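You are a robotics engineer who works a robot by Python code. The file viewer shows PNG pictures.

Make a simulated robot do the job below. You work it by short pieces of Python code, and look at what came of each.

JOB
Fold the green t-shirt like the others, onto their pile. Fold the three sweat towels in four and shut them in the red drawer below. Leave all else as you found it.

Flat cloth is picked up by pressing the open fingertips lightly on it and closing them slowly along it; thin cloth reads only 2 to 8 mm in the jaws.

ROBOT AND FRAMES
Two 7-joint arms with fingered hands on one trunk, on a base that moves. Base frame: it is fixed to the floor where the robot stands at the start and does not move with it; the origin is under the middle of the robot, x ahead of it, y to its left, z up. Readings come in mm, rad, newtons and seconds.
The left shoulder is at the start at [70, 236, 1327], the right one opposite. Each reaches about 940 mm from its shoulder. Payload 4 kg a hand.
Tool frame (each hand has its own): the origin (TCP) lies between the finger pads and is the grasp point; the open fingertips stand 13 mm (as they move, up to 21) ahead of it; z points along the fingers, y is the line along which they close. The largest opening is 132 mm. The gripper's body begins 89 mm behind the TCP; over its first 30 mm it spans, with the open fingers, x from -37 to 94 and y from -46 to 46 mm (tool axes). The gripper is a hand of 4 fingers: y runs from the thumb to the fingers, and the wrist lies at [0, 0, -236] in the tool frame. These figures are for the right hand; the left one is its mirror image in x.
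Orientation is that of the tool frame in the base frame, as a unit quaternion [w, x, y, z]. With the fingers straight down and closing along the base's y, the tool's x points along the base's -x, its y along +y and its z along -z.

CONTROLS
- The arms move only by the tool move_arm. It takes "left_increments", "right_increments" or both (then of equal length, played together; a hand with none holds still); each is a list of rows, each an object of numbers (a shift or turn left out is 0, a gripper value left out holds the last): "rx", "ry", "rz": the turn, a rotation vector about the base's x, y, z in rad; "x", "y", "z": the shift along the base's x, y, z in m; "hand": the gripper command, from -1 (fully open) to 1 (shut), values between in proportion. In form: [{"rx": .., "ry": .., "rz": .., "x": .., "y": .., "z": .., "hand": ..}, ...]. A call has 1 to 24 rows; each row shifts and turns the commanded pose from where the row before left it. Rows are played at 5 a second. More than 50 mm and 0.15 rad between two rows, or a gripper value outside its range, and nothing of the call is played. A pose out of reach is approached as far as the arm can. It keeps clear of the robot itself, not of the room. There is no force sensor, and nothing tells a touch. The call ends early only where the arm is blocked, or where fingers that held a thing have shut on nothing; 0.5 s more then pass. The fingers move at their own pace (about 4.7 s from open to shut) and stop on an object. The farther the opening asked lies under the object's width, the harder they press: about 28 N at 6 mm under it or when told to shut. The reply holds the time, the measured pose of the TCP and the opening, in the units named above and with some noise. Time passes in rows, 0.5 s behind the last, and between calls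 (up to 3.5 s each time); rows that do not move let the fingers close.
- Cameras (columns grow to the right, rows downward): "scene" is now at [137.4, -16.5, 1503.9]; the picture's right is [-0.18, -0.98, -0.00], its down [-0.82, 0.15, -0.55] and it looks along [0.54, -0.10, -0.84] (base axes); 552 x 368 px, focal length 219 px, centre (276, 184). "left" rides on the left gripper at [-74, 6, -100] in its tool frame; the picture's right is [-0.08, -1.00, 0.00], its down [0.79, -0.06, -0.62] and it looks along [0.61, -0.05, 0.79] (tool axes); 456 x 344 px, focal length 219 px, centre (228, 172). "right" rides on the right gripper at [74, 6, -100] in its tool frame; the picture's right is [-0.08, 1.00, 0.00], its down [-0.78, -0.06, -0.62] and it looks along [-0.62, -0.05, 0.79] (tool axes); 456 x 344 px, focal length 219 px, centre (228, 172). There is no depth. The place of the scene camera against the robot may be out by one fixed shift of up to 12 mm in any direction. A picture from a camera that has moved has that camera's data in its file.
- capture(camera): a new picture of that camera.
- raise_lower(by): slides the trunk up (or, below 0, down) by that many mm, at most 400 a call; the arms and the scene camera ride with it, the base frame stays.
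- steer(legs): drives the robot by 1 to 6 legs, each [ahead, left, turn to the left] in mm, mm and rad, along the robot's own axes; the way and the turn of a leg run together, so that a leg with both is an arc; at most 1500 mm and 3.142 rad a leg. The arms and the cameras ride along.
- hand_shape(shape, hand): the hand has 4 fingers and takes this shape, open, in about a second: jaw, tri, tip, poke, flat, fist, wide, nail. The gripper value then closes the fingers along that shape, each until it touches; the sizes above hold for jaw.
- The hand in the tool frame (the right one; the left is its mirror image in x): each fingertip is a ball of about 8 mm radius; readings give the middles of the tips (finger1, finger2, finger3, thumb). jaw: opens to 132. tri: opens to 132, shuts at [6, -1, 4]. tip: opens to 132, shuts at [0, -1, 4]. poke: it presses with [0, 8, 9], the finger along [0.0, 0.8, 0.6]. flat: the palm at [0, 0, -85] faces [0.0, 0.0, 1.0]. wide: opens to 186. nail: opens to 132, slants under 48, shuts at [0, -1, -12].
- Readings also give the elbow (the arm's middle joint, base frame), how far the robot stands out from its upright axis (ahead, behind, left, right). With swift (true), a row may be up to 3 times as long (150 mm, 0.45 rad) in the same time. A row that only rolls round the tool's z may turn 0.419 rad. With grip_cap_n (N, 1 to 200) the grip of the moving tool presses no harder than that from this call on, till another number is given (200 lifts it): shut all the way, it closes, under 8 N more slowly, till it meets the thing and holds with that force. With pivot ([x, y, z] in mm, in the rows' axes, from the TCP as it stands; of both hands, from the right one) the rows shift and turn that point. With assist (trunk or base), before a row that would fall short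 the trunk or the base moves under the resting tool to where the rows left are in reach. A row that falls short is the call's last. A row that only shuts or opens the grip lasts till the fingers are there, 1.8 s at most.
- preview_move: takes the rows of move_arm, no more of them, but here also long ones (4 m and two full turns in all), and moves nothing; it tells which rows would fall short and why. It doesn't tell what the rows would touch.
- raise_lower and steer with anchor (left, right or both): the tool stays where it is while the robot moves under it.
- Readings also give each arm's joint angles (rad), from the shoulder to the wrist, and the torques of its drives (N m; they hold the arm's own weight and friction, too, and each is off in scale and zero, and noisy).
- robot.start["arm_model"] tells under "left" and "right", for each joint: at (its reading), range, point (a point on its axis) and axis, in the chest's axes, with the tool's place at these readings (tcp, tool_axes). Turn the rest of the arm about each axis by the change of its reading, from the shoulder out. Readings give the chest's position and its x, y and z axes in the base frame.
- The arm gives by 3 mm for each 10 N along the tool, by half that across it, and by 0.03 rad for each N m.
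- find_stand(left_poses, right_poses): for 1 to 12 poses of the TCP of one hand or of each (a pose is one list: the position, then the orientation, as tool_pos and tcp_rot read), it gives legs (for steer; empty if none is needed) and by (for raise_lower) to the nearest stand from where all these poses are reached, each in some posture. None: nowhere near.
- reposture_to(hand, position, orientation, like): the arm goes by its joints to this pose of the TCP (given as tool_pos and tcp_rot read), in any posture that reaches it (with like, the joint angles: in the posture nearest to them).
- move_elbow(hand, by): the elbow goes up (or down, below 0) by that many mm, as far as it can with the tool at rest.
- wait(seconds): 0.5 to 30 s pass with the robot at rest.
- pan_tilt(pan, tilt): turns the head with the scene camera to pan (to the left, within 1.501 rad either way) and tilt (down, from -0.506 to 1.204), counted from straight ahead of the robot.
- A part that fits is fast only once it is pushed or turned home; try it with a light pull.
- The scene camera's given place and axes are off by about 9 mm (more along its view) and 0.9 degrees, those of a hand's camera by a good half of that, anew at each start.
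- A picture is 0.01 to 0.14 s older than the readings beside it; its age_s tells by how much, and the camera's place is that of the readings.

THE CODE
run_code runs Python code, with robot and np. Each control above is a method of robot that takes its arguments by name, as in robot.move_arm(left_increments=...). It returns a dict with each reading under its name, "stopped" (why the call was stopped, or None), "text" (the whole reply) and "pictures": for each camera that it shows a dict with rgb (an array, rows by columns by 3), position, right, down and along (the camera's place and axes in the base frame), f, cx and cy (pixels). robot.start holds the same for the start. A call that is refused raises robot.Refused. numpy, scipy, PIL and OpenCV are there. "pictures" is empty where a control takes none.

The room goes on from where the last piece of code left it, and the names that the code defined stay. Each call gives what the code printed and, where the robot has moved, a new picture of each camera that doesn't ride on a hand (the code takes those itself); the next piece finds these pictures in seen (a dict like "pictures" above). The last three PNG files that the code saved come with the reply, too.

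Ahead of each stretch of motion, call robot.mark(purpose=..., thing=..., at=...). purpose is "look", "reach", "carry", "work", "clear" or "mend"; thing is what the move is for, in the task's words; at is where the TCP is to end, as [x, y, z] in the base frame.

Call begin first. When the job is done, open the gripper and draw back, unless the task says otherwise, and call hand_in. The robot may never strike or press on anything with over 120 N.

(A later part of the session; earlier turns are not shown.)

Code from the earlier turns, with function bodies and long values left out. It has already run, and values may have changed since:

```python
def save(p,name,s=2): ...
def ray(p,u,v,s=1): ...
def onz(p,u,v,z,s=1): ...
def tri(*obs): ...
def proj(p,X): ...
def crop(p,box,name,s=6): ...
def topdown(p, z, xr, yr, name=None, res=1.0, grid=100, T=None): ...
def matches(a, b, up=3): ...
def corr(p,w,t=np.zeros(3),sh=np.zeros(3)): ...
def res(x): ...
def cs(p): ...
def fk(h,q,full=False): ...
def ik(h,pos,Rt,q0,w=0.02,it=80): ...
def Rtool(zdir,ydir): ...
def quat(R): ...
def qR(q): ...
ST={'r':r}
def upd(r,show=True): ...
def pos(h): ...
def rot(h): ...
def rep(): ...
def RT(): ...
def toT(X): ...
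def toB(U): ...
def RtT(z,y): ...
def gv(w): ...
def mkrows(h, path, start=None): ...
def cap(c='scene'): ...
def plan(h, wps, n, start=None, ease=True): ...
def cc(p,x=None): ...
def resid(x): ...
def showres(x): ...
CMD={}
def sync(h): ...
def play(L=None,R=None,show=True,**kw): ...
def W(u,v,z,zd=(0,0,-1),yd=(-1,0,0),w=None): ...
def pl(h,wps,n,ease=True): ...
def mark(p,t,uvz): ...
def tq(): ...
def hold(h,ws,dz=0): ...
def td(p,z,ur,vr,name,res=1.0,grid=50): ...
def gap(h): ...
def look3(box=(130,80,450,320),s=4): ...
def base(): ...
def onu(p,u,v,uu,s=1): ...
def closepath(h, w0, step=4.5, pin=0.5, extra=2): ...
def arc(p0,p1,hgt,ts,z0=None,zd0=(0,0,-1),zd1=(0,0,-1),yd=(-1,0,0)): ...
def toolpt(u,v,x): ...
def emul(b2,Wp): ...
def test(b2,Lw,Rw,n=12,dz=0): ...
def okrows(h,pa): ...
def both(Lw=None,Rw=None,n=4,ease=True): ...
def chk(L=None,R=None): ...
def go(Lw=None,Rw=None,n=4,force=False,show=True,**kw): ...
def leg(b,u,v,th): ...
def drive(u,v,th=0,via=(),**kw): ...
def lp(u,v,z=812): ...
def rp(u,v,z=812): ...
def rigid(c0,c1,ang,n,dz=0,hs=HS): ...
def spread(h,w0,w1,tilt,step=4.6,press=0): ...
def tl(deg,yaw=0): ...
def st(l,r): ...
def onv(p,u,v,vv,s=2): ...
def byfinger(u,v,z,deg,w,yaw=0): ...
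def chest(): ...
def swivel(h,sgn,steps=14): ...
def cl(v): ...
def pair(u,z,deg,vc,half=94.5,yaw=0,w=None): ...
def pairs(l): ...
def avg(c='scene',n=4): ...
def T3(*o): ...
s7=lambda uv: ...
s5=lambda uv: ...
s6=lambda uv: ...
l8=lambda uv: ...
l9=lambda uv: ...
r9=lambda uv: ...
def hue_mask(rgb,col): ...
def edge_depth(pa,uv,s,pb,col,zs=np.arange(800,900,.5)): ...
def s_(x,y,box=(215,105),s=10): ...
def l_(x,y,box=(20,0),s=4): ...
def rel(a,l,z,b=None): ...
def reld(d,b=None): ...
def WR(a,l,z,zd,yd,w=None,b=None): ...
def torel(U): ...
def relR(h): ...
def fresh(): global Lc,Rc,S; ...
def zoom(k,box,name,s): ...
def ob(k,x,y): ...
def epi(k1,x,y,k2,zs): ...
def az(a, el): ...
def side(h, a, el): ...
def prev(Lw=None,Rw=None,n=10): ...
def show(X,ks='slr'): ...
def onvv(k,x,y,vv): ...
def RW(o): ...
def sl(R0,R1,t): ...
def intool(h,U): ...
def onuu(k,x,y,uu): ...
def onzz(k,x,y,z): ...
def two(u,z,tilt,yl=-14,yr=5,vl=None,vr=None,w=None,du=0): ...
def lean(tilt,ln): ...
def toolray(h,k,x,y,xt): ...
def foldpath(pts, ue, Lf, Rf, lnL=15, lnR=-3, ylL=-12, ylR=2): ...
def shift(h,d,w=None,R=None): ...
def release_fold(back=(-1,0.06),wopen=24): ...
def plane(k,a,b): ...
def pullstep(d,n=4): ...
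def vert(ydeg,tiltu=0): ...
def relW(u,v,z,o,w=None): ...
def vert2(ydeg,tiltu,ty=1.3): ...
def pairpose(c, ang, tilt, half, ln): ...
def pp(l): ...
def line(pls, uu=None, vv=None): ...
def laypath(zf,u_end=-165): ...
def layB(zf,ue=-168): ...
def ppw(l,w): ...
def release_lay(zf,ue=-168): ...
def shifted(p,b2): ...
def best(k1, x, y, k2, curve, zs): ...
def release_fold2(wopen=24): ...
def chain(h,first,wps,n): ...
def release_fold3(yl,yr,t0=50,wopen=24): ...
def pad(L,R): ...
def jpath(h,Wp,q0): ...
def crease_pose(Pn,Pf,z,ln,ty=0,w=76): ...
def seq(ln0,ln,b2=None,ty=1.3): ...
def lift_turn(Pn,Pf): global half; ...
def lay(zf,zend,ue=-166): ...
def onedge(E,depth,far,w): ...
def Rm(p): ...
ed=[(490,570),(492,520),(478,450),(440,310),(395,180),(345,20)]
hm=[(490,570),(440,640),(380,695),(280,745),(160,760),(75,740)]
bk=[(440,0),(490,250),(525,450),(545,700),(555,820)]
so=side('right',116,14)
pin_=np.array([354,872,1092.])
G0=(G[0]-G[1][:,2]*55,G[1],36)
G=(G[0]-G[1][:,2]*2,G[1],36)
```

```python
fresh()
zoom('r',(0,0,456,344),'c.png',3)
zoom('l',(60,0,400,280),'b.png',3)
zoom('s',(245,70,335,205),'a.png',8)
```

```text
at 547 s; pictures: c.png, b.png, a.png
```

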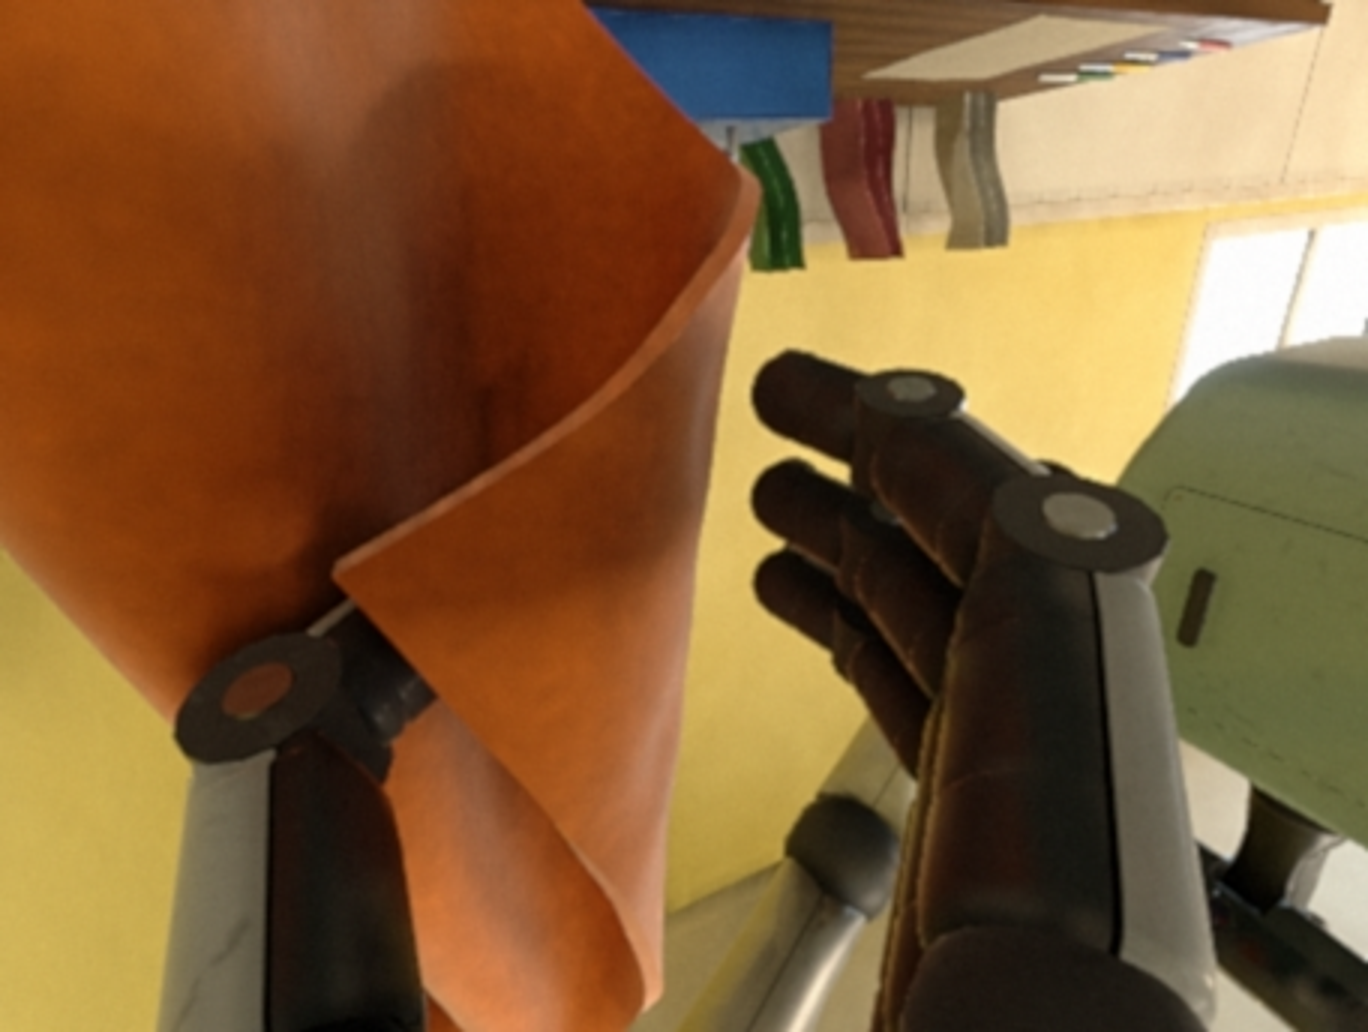

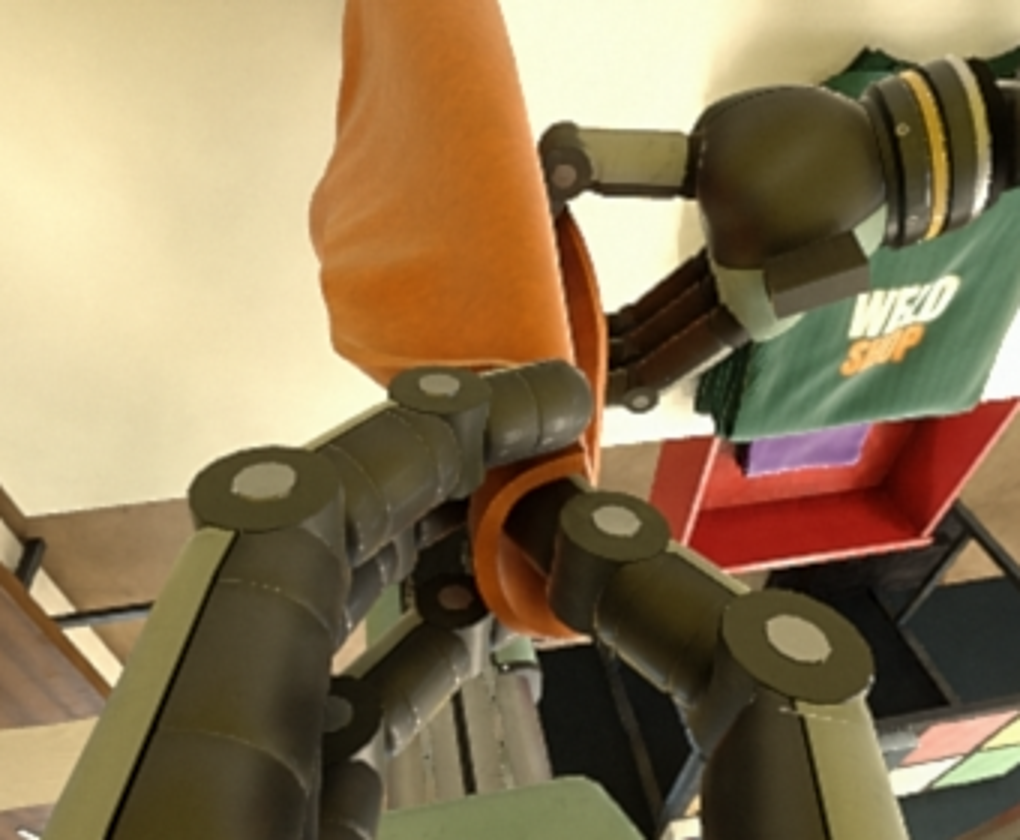

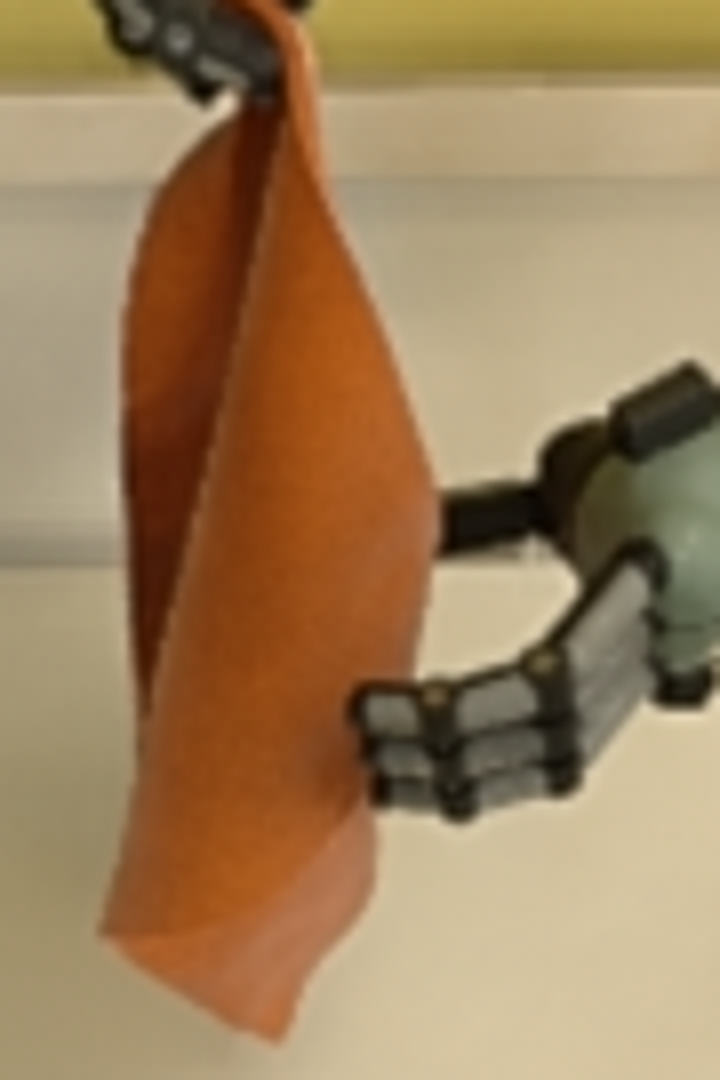

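```python
U,e=T3(ob('r',335,572),ob('l',566,208)); print(U,e,intool('right',U))
ed=[(566,208),(585,245),(600,300),(603,360),(598,450)]
for x,y in ((430,690),(510,780),(600,890)):
    U,e=best('r',x,y,'l',ed,(40,200)); print('edge',U,e,intool('right',U))
hm=[(430,620),(400,720),(360,810),(280,880),(200,925),(105,935)]
for x,y in ((450,500),(560,430),(650,350),(730,250)):
    U,e=best('r',x,y,'s',hm,(40,250)); print('hem',U,e,intool('right',U))
```

```text
[ 407.  845. 1077.] [9.6, 9.6] [ 27. -30. -36.]
edge [ 409.  850. 1097.] 11.5 [  7. -34. -38.]
edge [ 402.  847. 1115.] 0.8 [-11. -27. -42.]
edge [ 391.  846. 1146.] 0.4 [-42. -17. -45.]
hem [ 401.  847. 1068.] 0.7 [ 35. -26. -30.]
hem [ 384.  853. 1063.] 1.8 [ 36. -13. -16.]
hem [ 367.  861. 1056.] 1.2 [40. -1. -0.]
hem [ 342.  878. 1043.] 1.1 [46. 14. 28.]
at 547 s; pictures: none, as the robot has not moved
```

```python
p0,R0=CMD['right']
path=[(p0+R0@np.array([x,y,z]),R0,w) for x,y,z,w in ((2,2,-1,31),(5,4,-3,26),(8,6,-5,21),(10,7,-7,16),(10,7,-7,16))]
play(None,path)
fresh()
zoom('r',(0,0,456,344),'c.png',3)
zoom('l',(60,0,400,280),'b.png',3)
zoom('s',(245,70,335,205),'a.png',8)
```

```text
t 548.4 stop None base [496.4, 524.6, -0.103] chest z 1325.7
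  left uvz [ 423.5  903.9 1275.9] w 0.0 z [-0.15 -0.18 -0.97] y [ 0.07  0.98 -0.2 ] q [ 2.33 -0.14 -2.55  0.95 -0.72  1.43 -1.85]
  right uvz [ 359.6  858.7 1085.8] w 16.5 z [-0.42  0.87 -0.24] y [-0.9  -0.44 -0.  ] q [ 1.56  0.61 -2.08  1.25  0.08  1.32 -0.39]
  err {'right': [-0.1, 0.7, 0.4]}
at 549 s; pictures: scene, c.png, b.png, a.png
```

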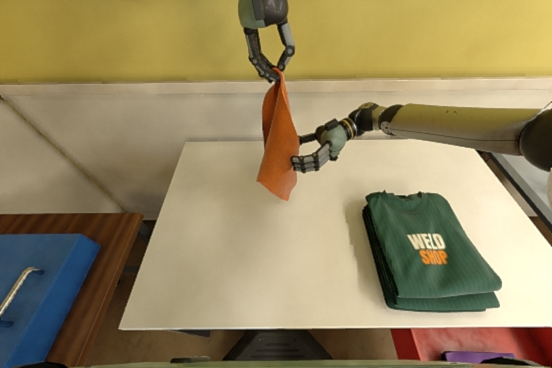

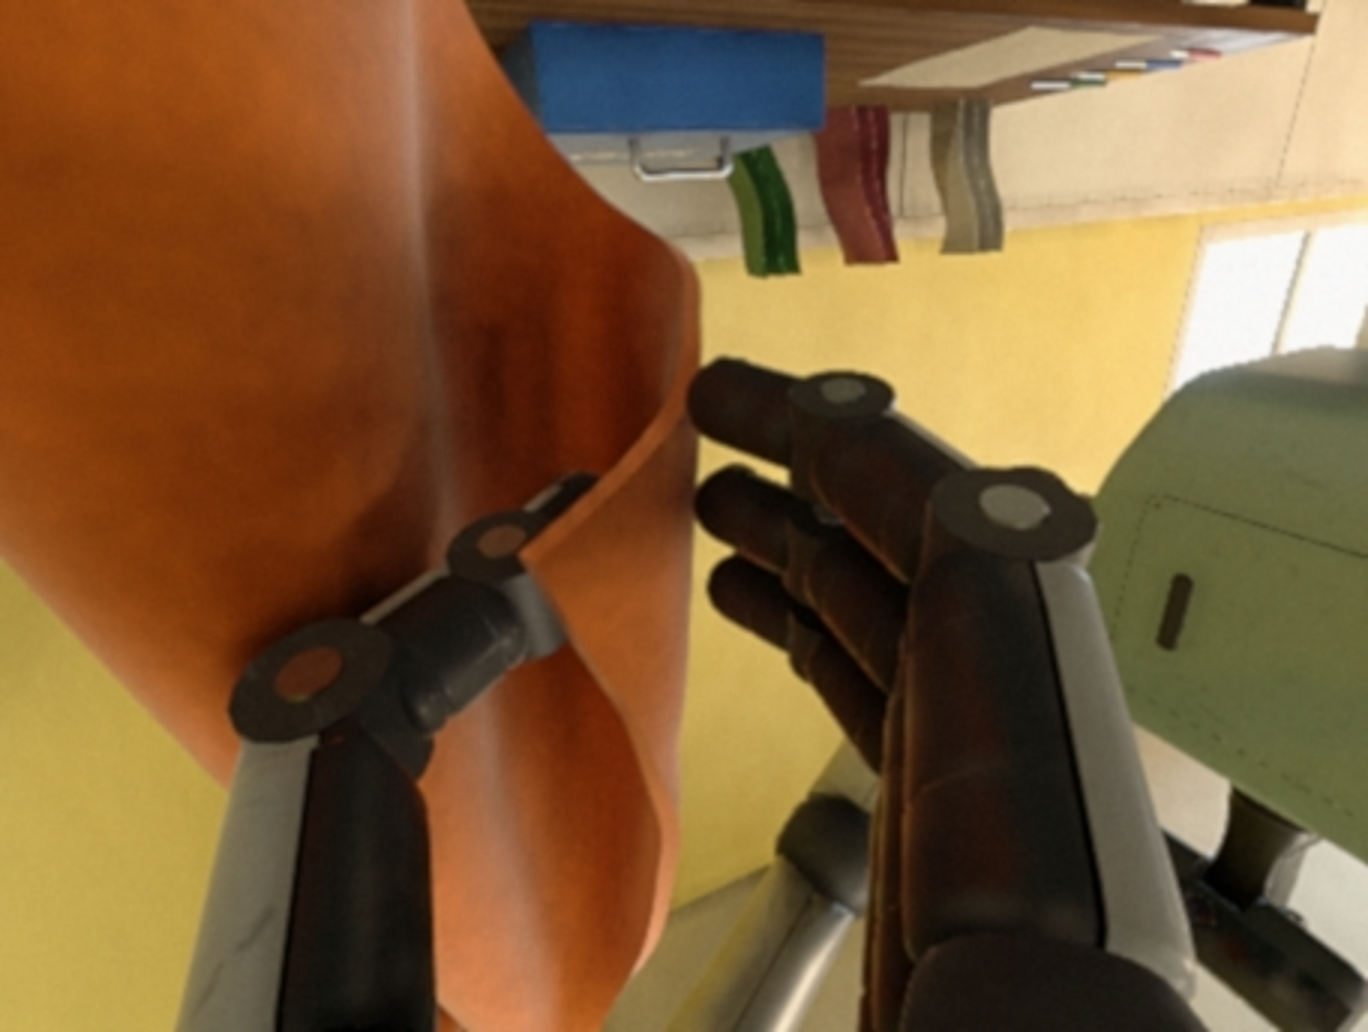

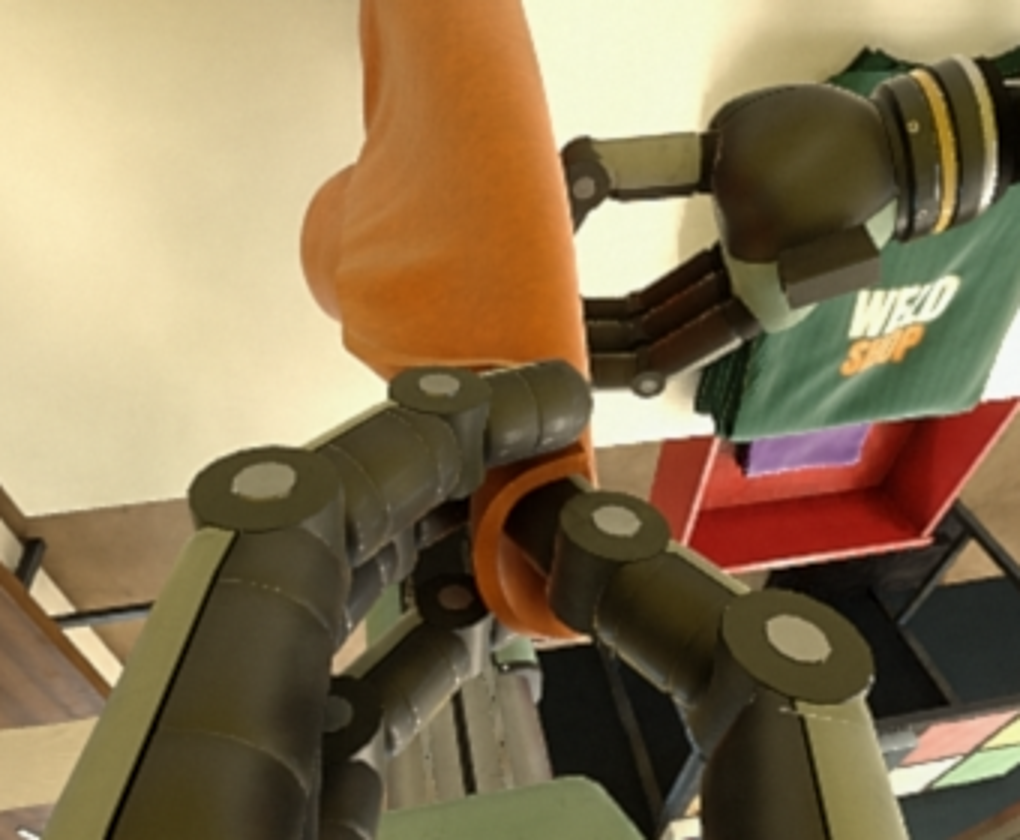

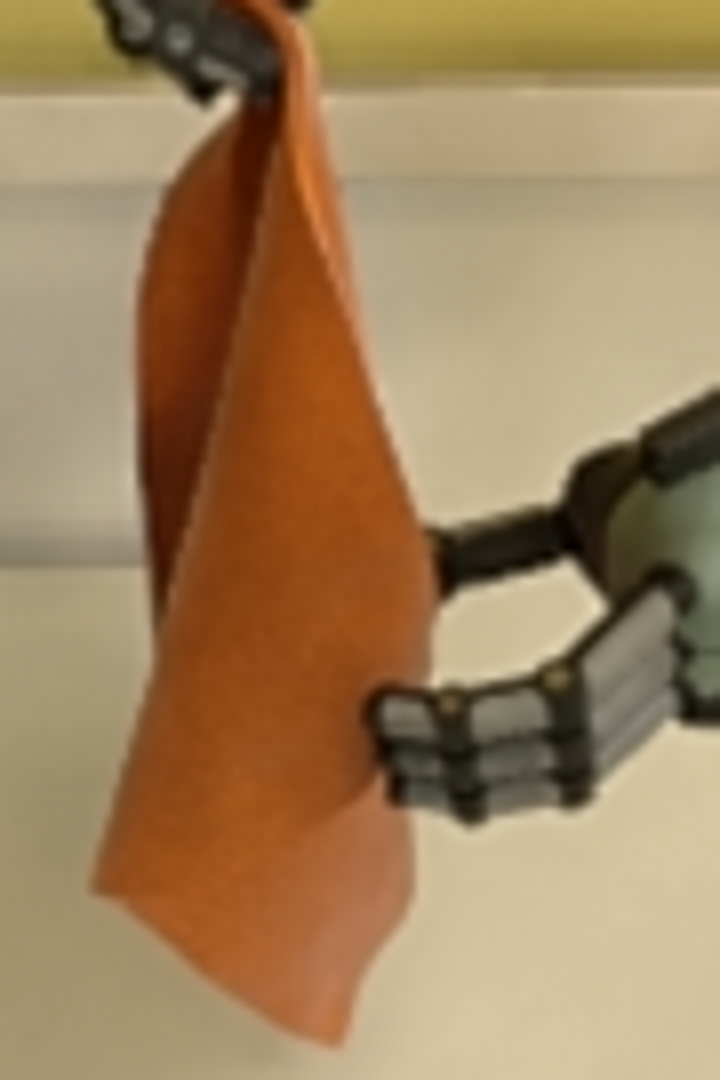

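```python
fresh()
zoom('r',(0,0,456,344),'c.png',3)
ed=[(428,690),(432,620),(438,570),(415,500),(375,390),(330,260)]
for x,y in ((522,558),(570,640),(620,715),(660,830)):
    U,e=best('r',x,y,'s',ed,(40,250)); print('edge',U,e,intool('right',U))
hm=[(428,690),(400,760),(370,795),(300,835),(200,880),(95,885)]
for x,y in ((570,515),(620,465),(670,400)):
    U,e=best('r',x,y,'s',hm,(40,250)); print('hem',U,e,intool('right',U))
```

```text
edge [ 391.  844. 1074.] 0.3 [ 18. -22. -23.]
edge [ 385.  845. 1091.] 0.9 [  1. -17. -24.]
edge [ 378.  846. 1111.] 1.2 [-20. -11. -25.]
edge [ 372.  851. 1148.] 0.9 [-57.  -8. -27.]
hem [ 382.  846. 1070.] 0.1 [ 20. -15. -17.]
hem [ 372.  850. 1065.] 0.7 [23. -7. -8.]
hem [ 358.  858. 1058.] 0.7 [27.  2.  7.]
at 549 s; pictures: c.png
```

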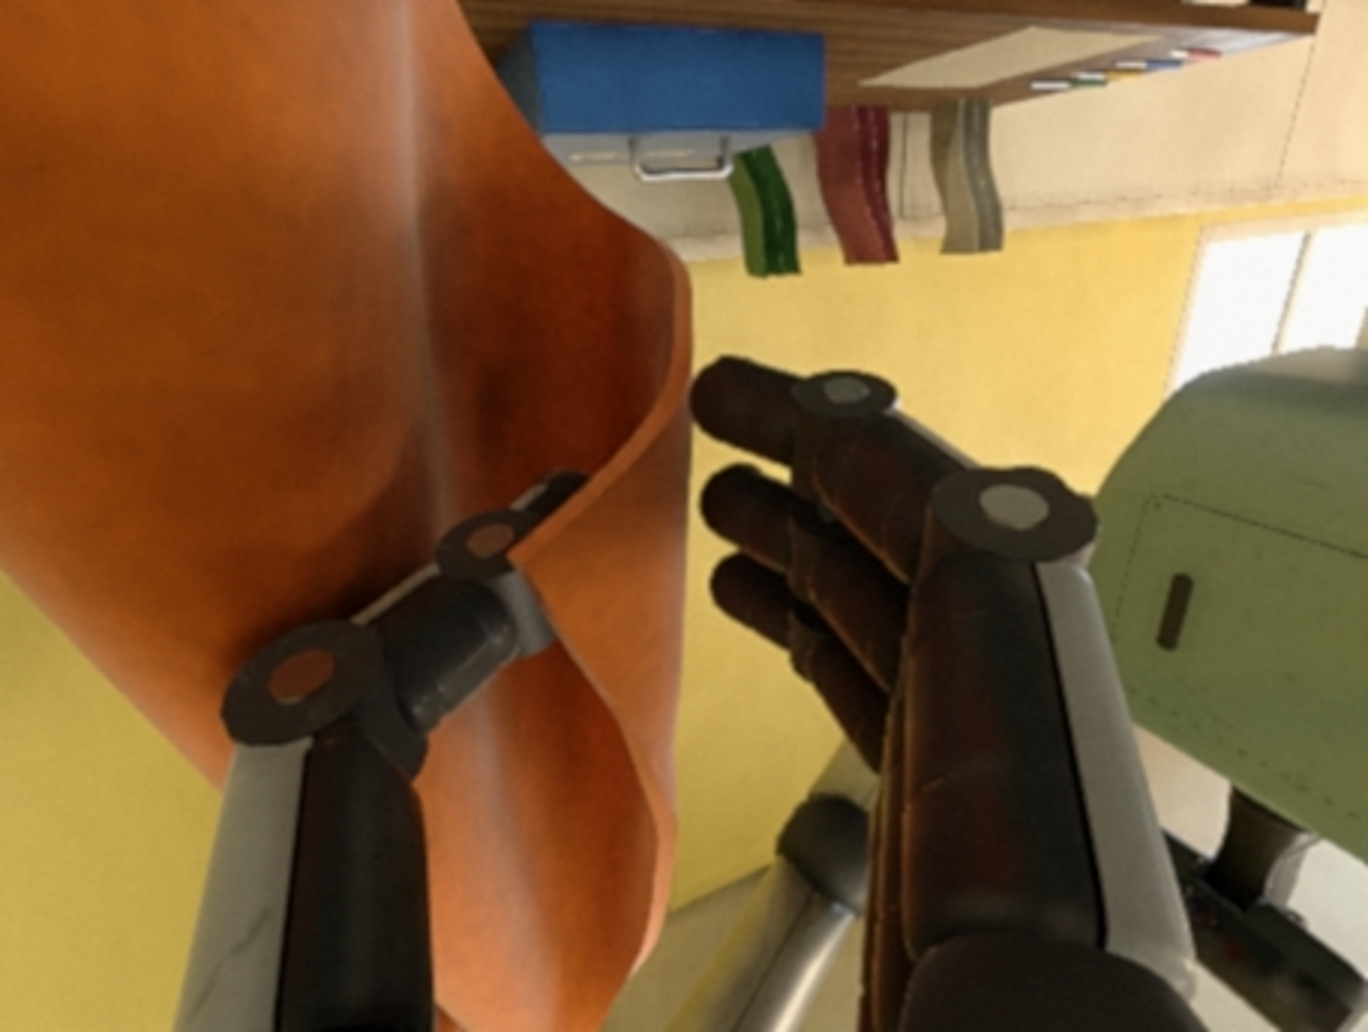

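```python
mark('work','second corner of the orange sweat towel',toT(CMD['right'][0]))
d=CMD['right'][1]@np.array([1,0,-2])
play(None,[(p+d,R,w) for p,R,w in closepath('right',16,pin=-0.1)])
print('gap',gap('left'),gap('right'))
fresh()
zoom('r',(60,40,400,300),'c.png',3)
zoom('s',(245,70,335,205),'a.png',8)
```

```text
t 551.4 stop None base [496.4, 524.6, -0.103] chest z 1325.7
  left uvz [ 423.4  903.8 1275.9] w 0.0 z [-0.15 -0.18 -0.97] y [ 0.07  0.98 -0.2 ] q [ 2.33 -0.14 -2.55  0.95 -0.72  1.43 -1.85]
  right uvz [ 359.7  856.1 1085.8] w 3.9 z [-0.42  0.87 -0.24] y [-0.9  -0.44 -0.  ] q [ 1.56  0.62 -2.09  1.25  0.08  1.33 -0.39]
  err {'right': [0.0, 0.5, 0.8]}
gap 17.9 19.0
at 552 s; pictures: scene, c.png, a.png
```

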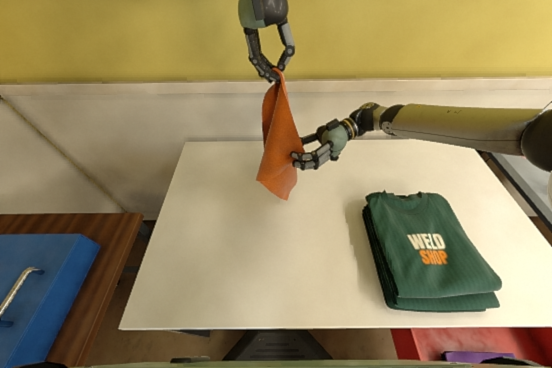

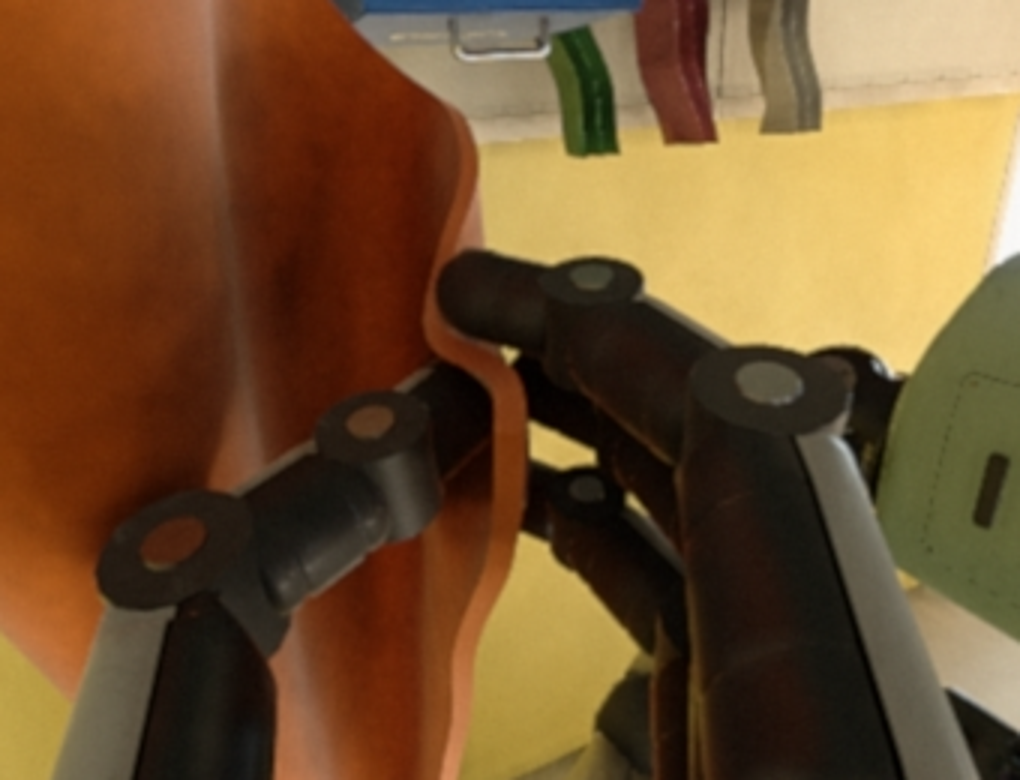

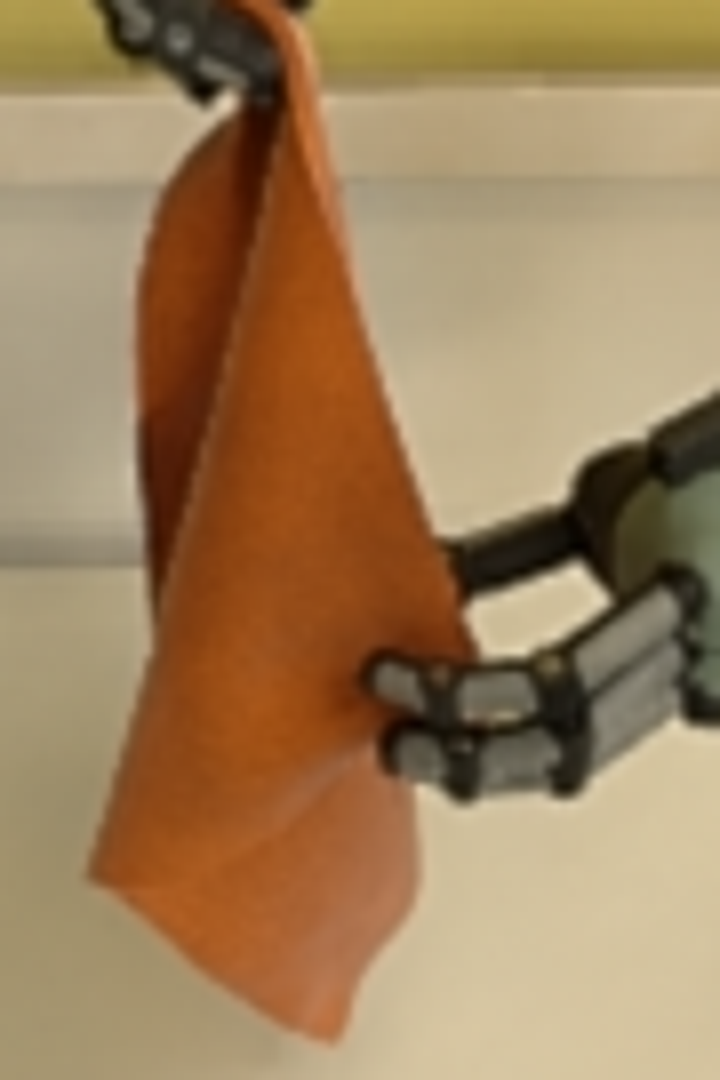

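```python
mark('work','orange sweat towel',(285,786,1230))
Lf_=W(285,1016,1230,**lean(26,5)); Rf_=W(285,786,1230,**lean(26,-5))
Lm_=(toB([362,972,1262]),sl(CMD['left'][1],Lf_[1],0.55),None); Rm_=(toB([320,808,1165]),sl(CMD['right'][1],Rf_[1],0.5),None)
L,R=both([Lm_,Lf_],[Rm_,Rf_],16)
print([round(float(np.linalg.norm(a[0]-b[0]))) for a,b in zip(L,R)])
if chk(L,R):
    play(L,R); print('gap',gap('left'),gap('right')); print(toT(ST['r']['left_elbow']),toT(ST['r']['right_elbow']))
    look3((160,40,400,280),4)
```

```text
[203, 200, 196, 193, 191, 190, 191, 193, 196, 201, 205, 211, 216, 221, 226, 230]
t 556.1 stop None base [496.4, 524.6, -0.103] chest z 1325.6
  left uvz [ 283.9 1016.3 1231.2] w 0.0 z [ 0.44 -0.08 -0.9 ] y [-0.9   0.   -0.44] q [ 2.45  0.6  -1.9   2.26 -1.2   0.22  0.08]
  right uvz [ 284.4  787.  1230.3] w 2.5 z [ 0.44  0.09 -0.89] y [-0.9  -0.   -0.44] q [ 2.56  0.62 -2.02  2.29 -1.11  0.23  0.07]
  err {'left': [-1.1, 0.3, 1.2], 'right': [-0.6, 1.0, 0.3]}
gap 18.0 18.2
[  68.69  1315.605 1554.   ] [  51.612  493.856 1566.9  ]
at 556 s; pictures: scene, a.png, b.png
```

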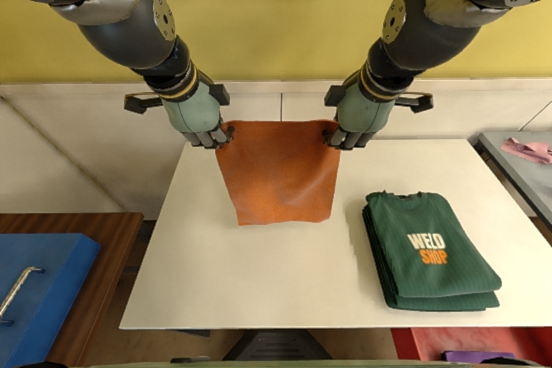

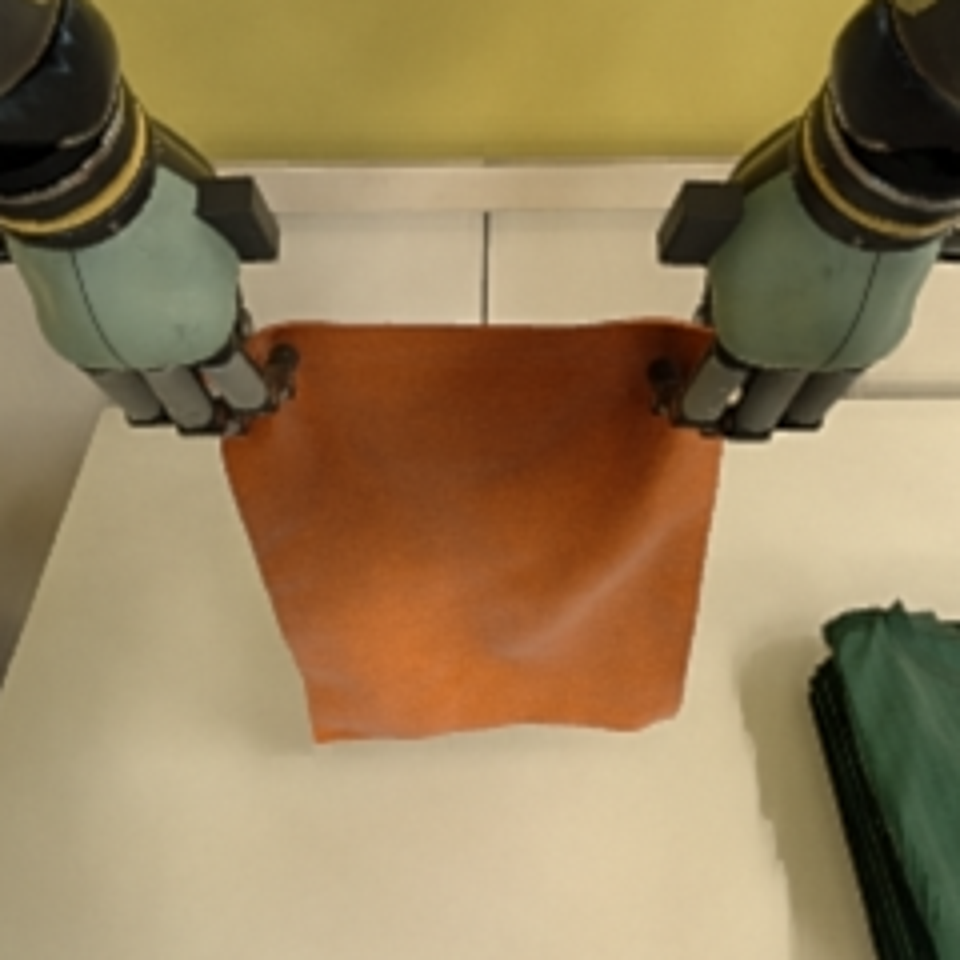

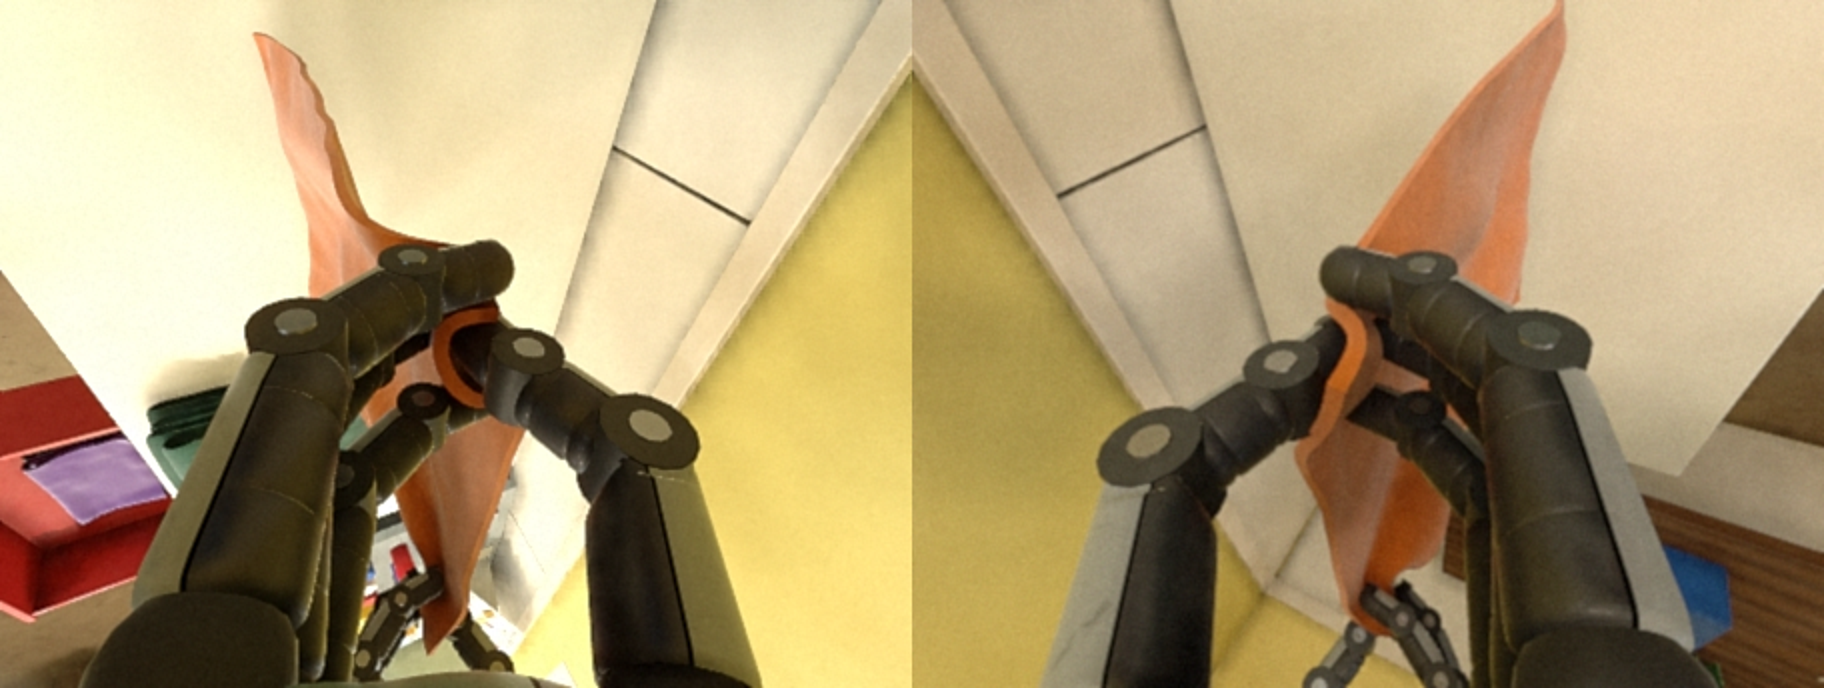

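```python
fresh()
zoom('s',(205,110,355,240),'a.png',7); zoom('l',(90,0,250,160),'b.png',5); zoom('r',(200,0,360,160),'c.png',5)
tq()
```

```text
tq left [13.7, -1.21, 6.16, -4.99, -0.16, -0.42, 0.13] [[-23.3, -3.4, 1.3], [-0.1, 12.8, 7.6], [23.0, -6.9, 0.8], [-0.3, -4.2, 1.7]]
  tq right [13.24, -1.94, 5.7, -5.53, -0.39, -0.63, 0.08] [[23.5, 1.1, 2.3], [-0.2, 13.1, 5.0], [-22.8, 0.6, 2.0], [0.3, -4.6, 1.0]]
at 558 s; pictures: a.png, b.png, c.png
```

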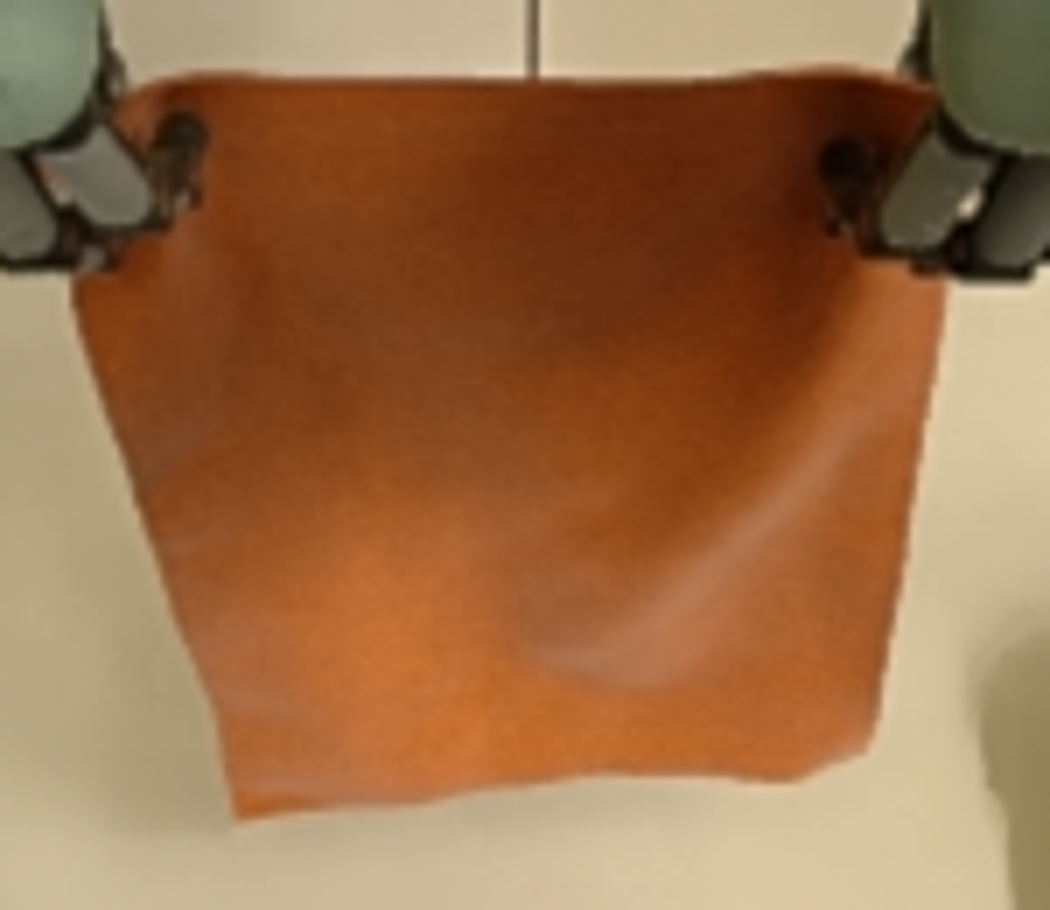

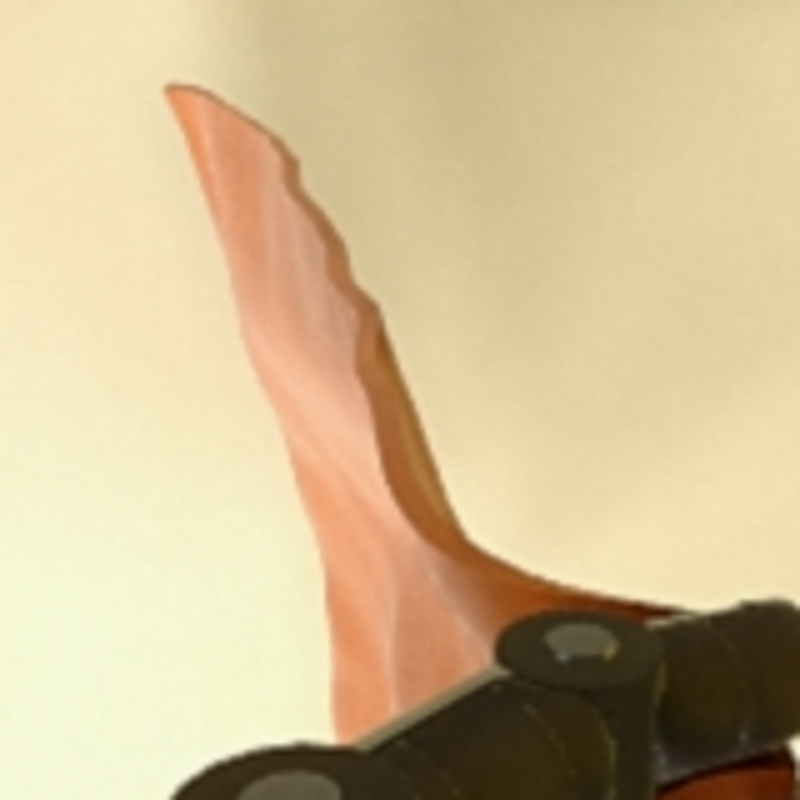

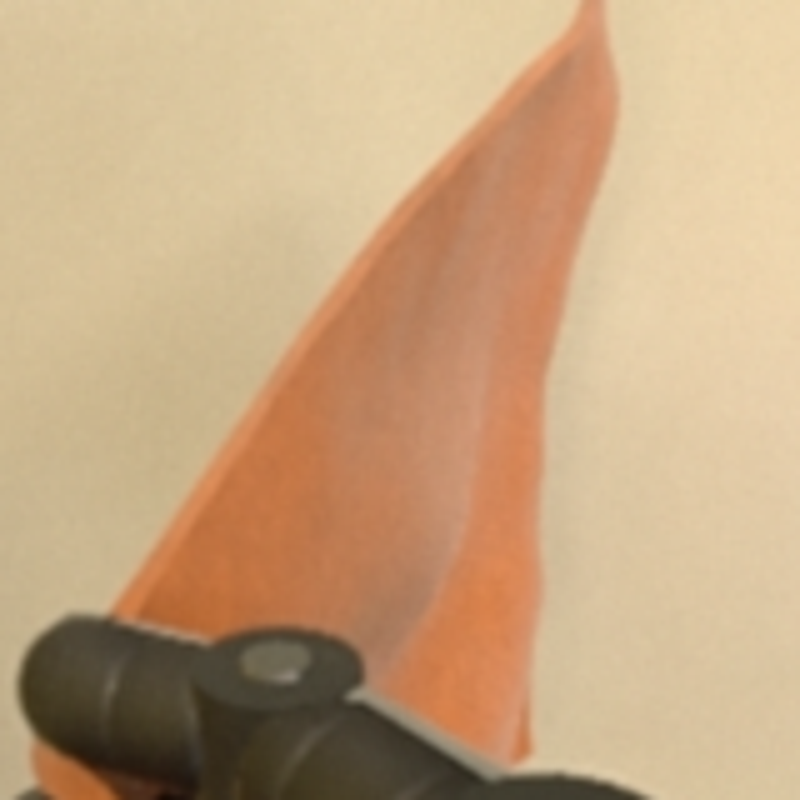

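```python
print('BL',T3(ob('s',235,822),ob('l',168,88),ob('r',532,755)))
bt=[(235,822),(420,800),(600,775),(790,782),(868,750)]
for x,y in ((618,100),(590,200),(545,380),(540,580)): print(best('r',x,y,'s',bt,(300,700)))
print(best('r',592,0,'s',[(790,782),(868,750),(880,690)],(300,700)))
print(onuu('s',868,750,300),onuu('s',868,750,320))
```

```text
BL (array([ 268., 1029.,  863.]), [2.1, 1.1, 1.5])
(array([283., 767., 879.]), np.float64(0.3))
(array([287., 797., 865.]), np.float64(1.4))
(array([291., 856., 865.]), np.float64(2.1))
(array([279., 935., 869.]), np.float64(1.5))
(array([293., 740., 897.]), np.float64(0.3))
[300. 736. 871.] [320. 726. 834.]
at 558 s; pictures: none, as the robot has not moved
```

```python
zc=1170; u0=262
pts=[(u0+10,zc+32,22),(u0,zc+6,18),(u0+45,zc-12,14),(u0+100,zc-50,12),(u0+160,zc-112,14),(u0+225,zc-182,20),(u0+258,zc-222,26)]
Lw=[W(u,1018,z,**lean(t,7)) for u,z,t in pts]; Rw=[W(u,786,z,**lean(t,-7)) for u,z,t in pts]
mark('work','orange sweat towel (first fold)',(pts[-1][0],786,pts[-1][1]))
go(Lw,Rw,20)
print('gap',gap('left'),gap('right')); print(toT(ST['r']['left_elbow']),toT(ST['r']['right_elbow']))
fresh(); zoom('s',(190,130,380,280),'a.png',6); zoom('l',(0,0,456,344),'b.png',2); zoom('r',(0,0,456,344),'c.png',2)
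```

```text
t 562.1 stop None base [496.4, 524.6, -0.103] chest z 1326.1
  left uvz [ 519.1 1017.7  948.2] w 0.0 z [ 0.43 -0.12 -0.89] y [-0.9   0.   -0.44] q [ 1.73  0.34 -2.18  1.37 -0.72 -0.08 -0.53]
  right uvz [519.  786.8 948. ] w 0.0 z [ 0.44  0.12 -0.89] y [-0.9   0.   -0.44] q [ 1.73  0.39 -2.17  1.4  -0.73 -0.1  -0.55]
  err {'left': [-0.9, -0.3, 0.2], 'right': [-1.0, 0.8, 0.0]}
gap 18.0 18.1
[ 203.223 1237.024 1361.   ] [ 204.557  566.948 1359.9  ]
at 562 s; pictures: scene, a.png, b.png, c.png
```

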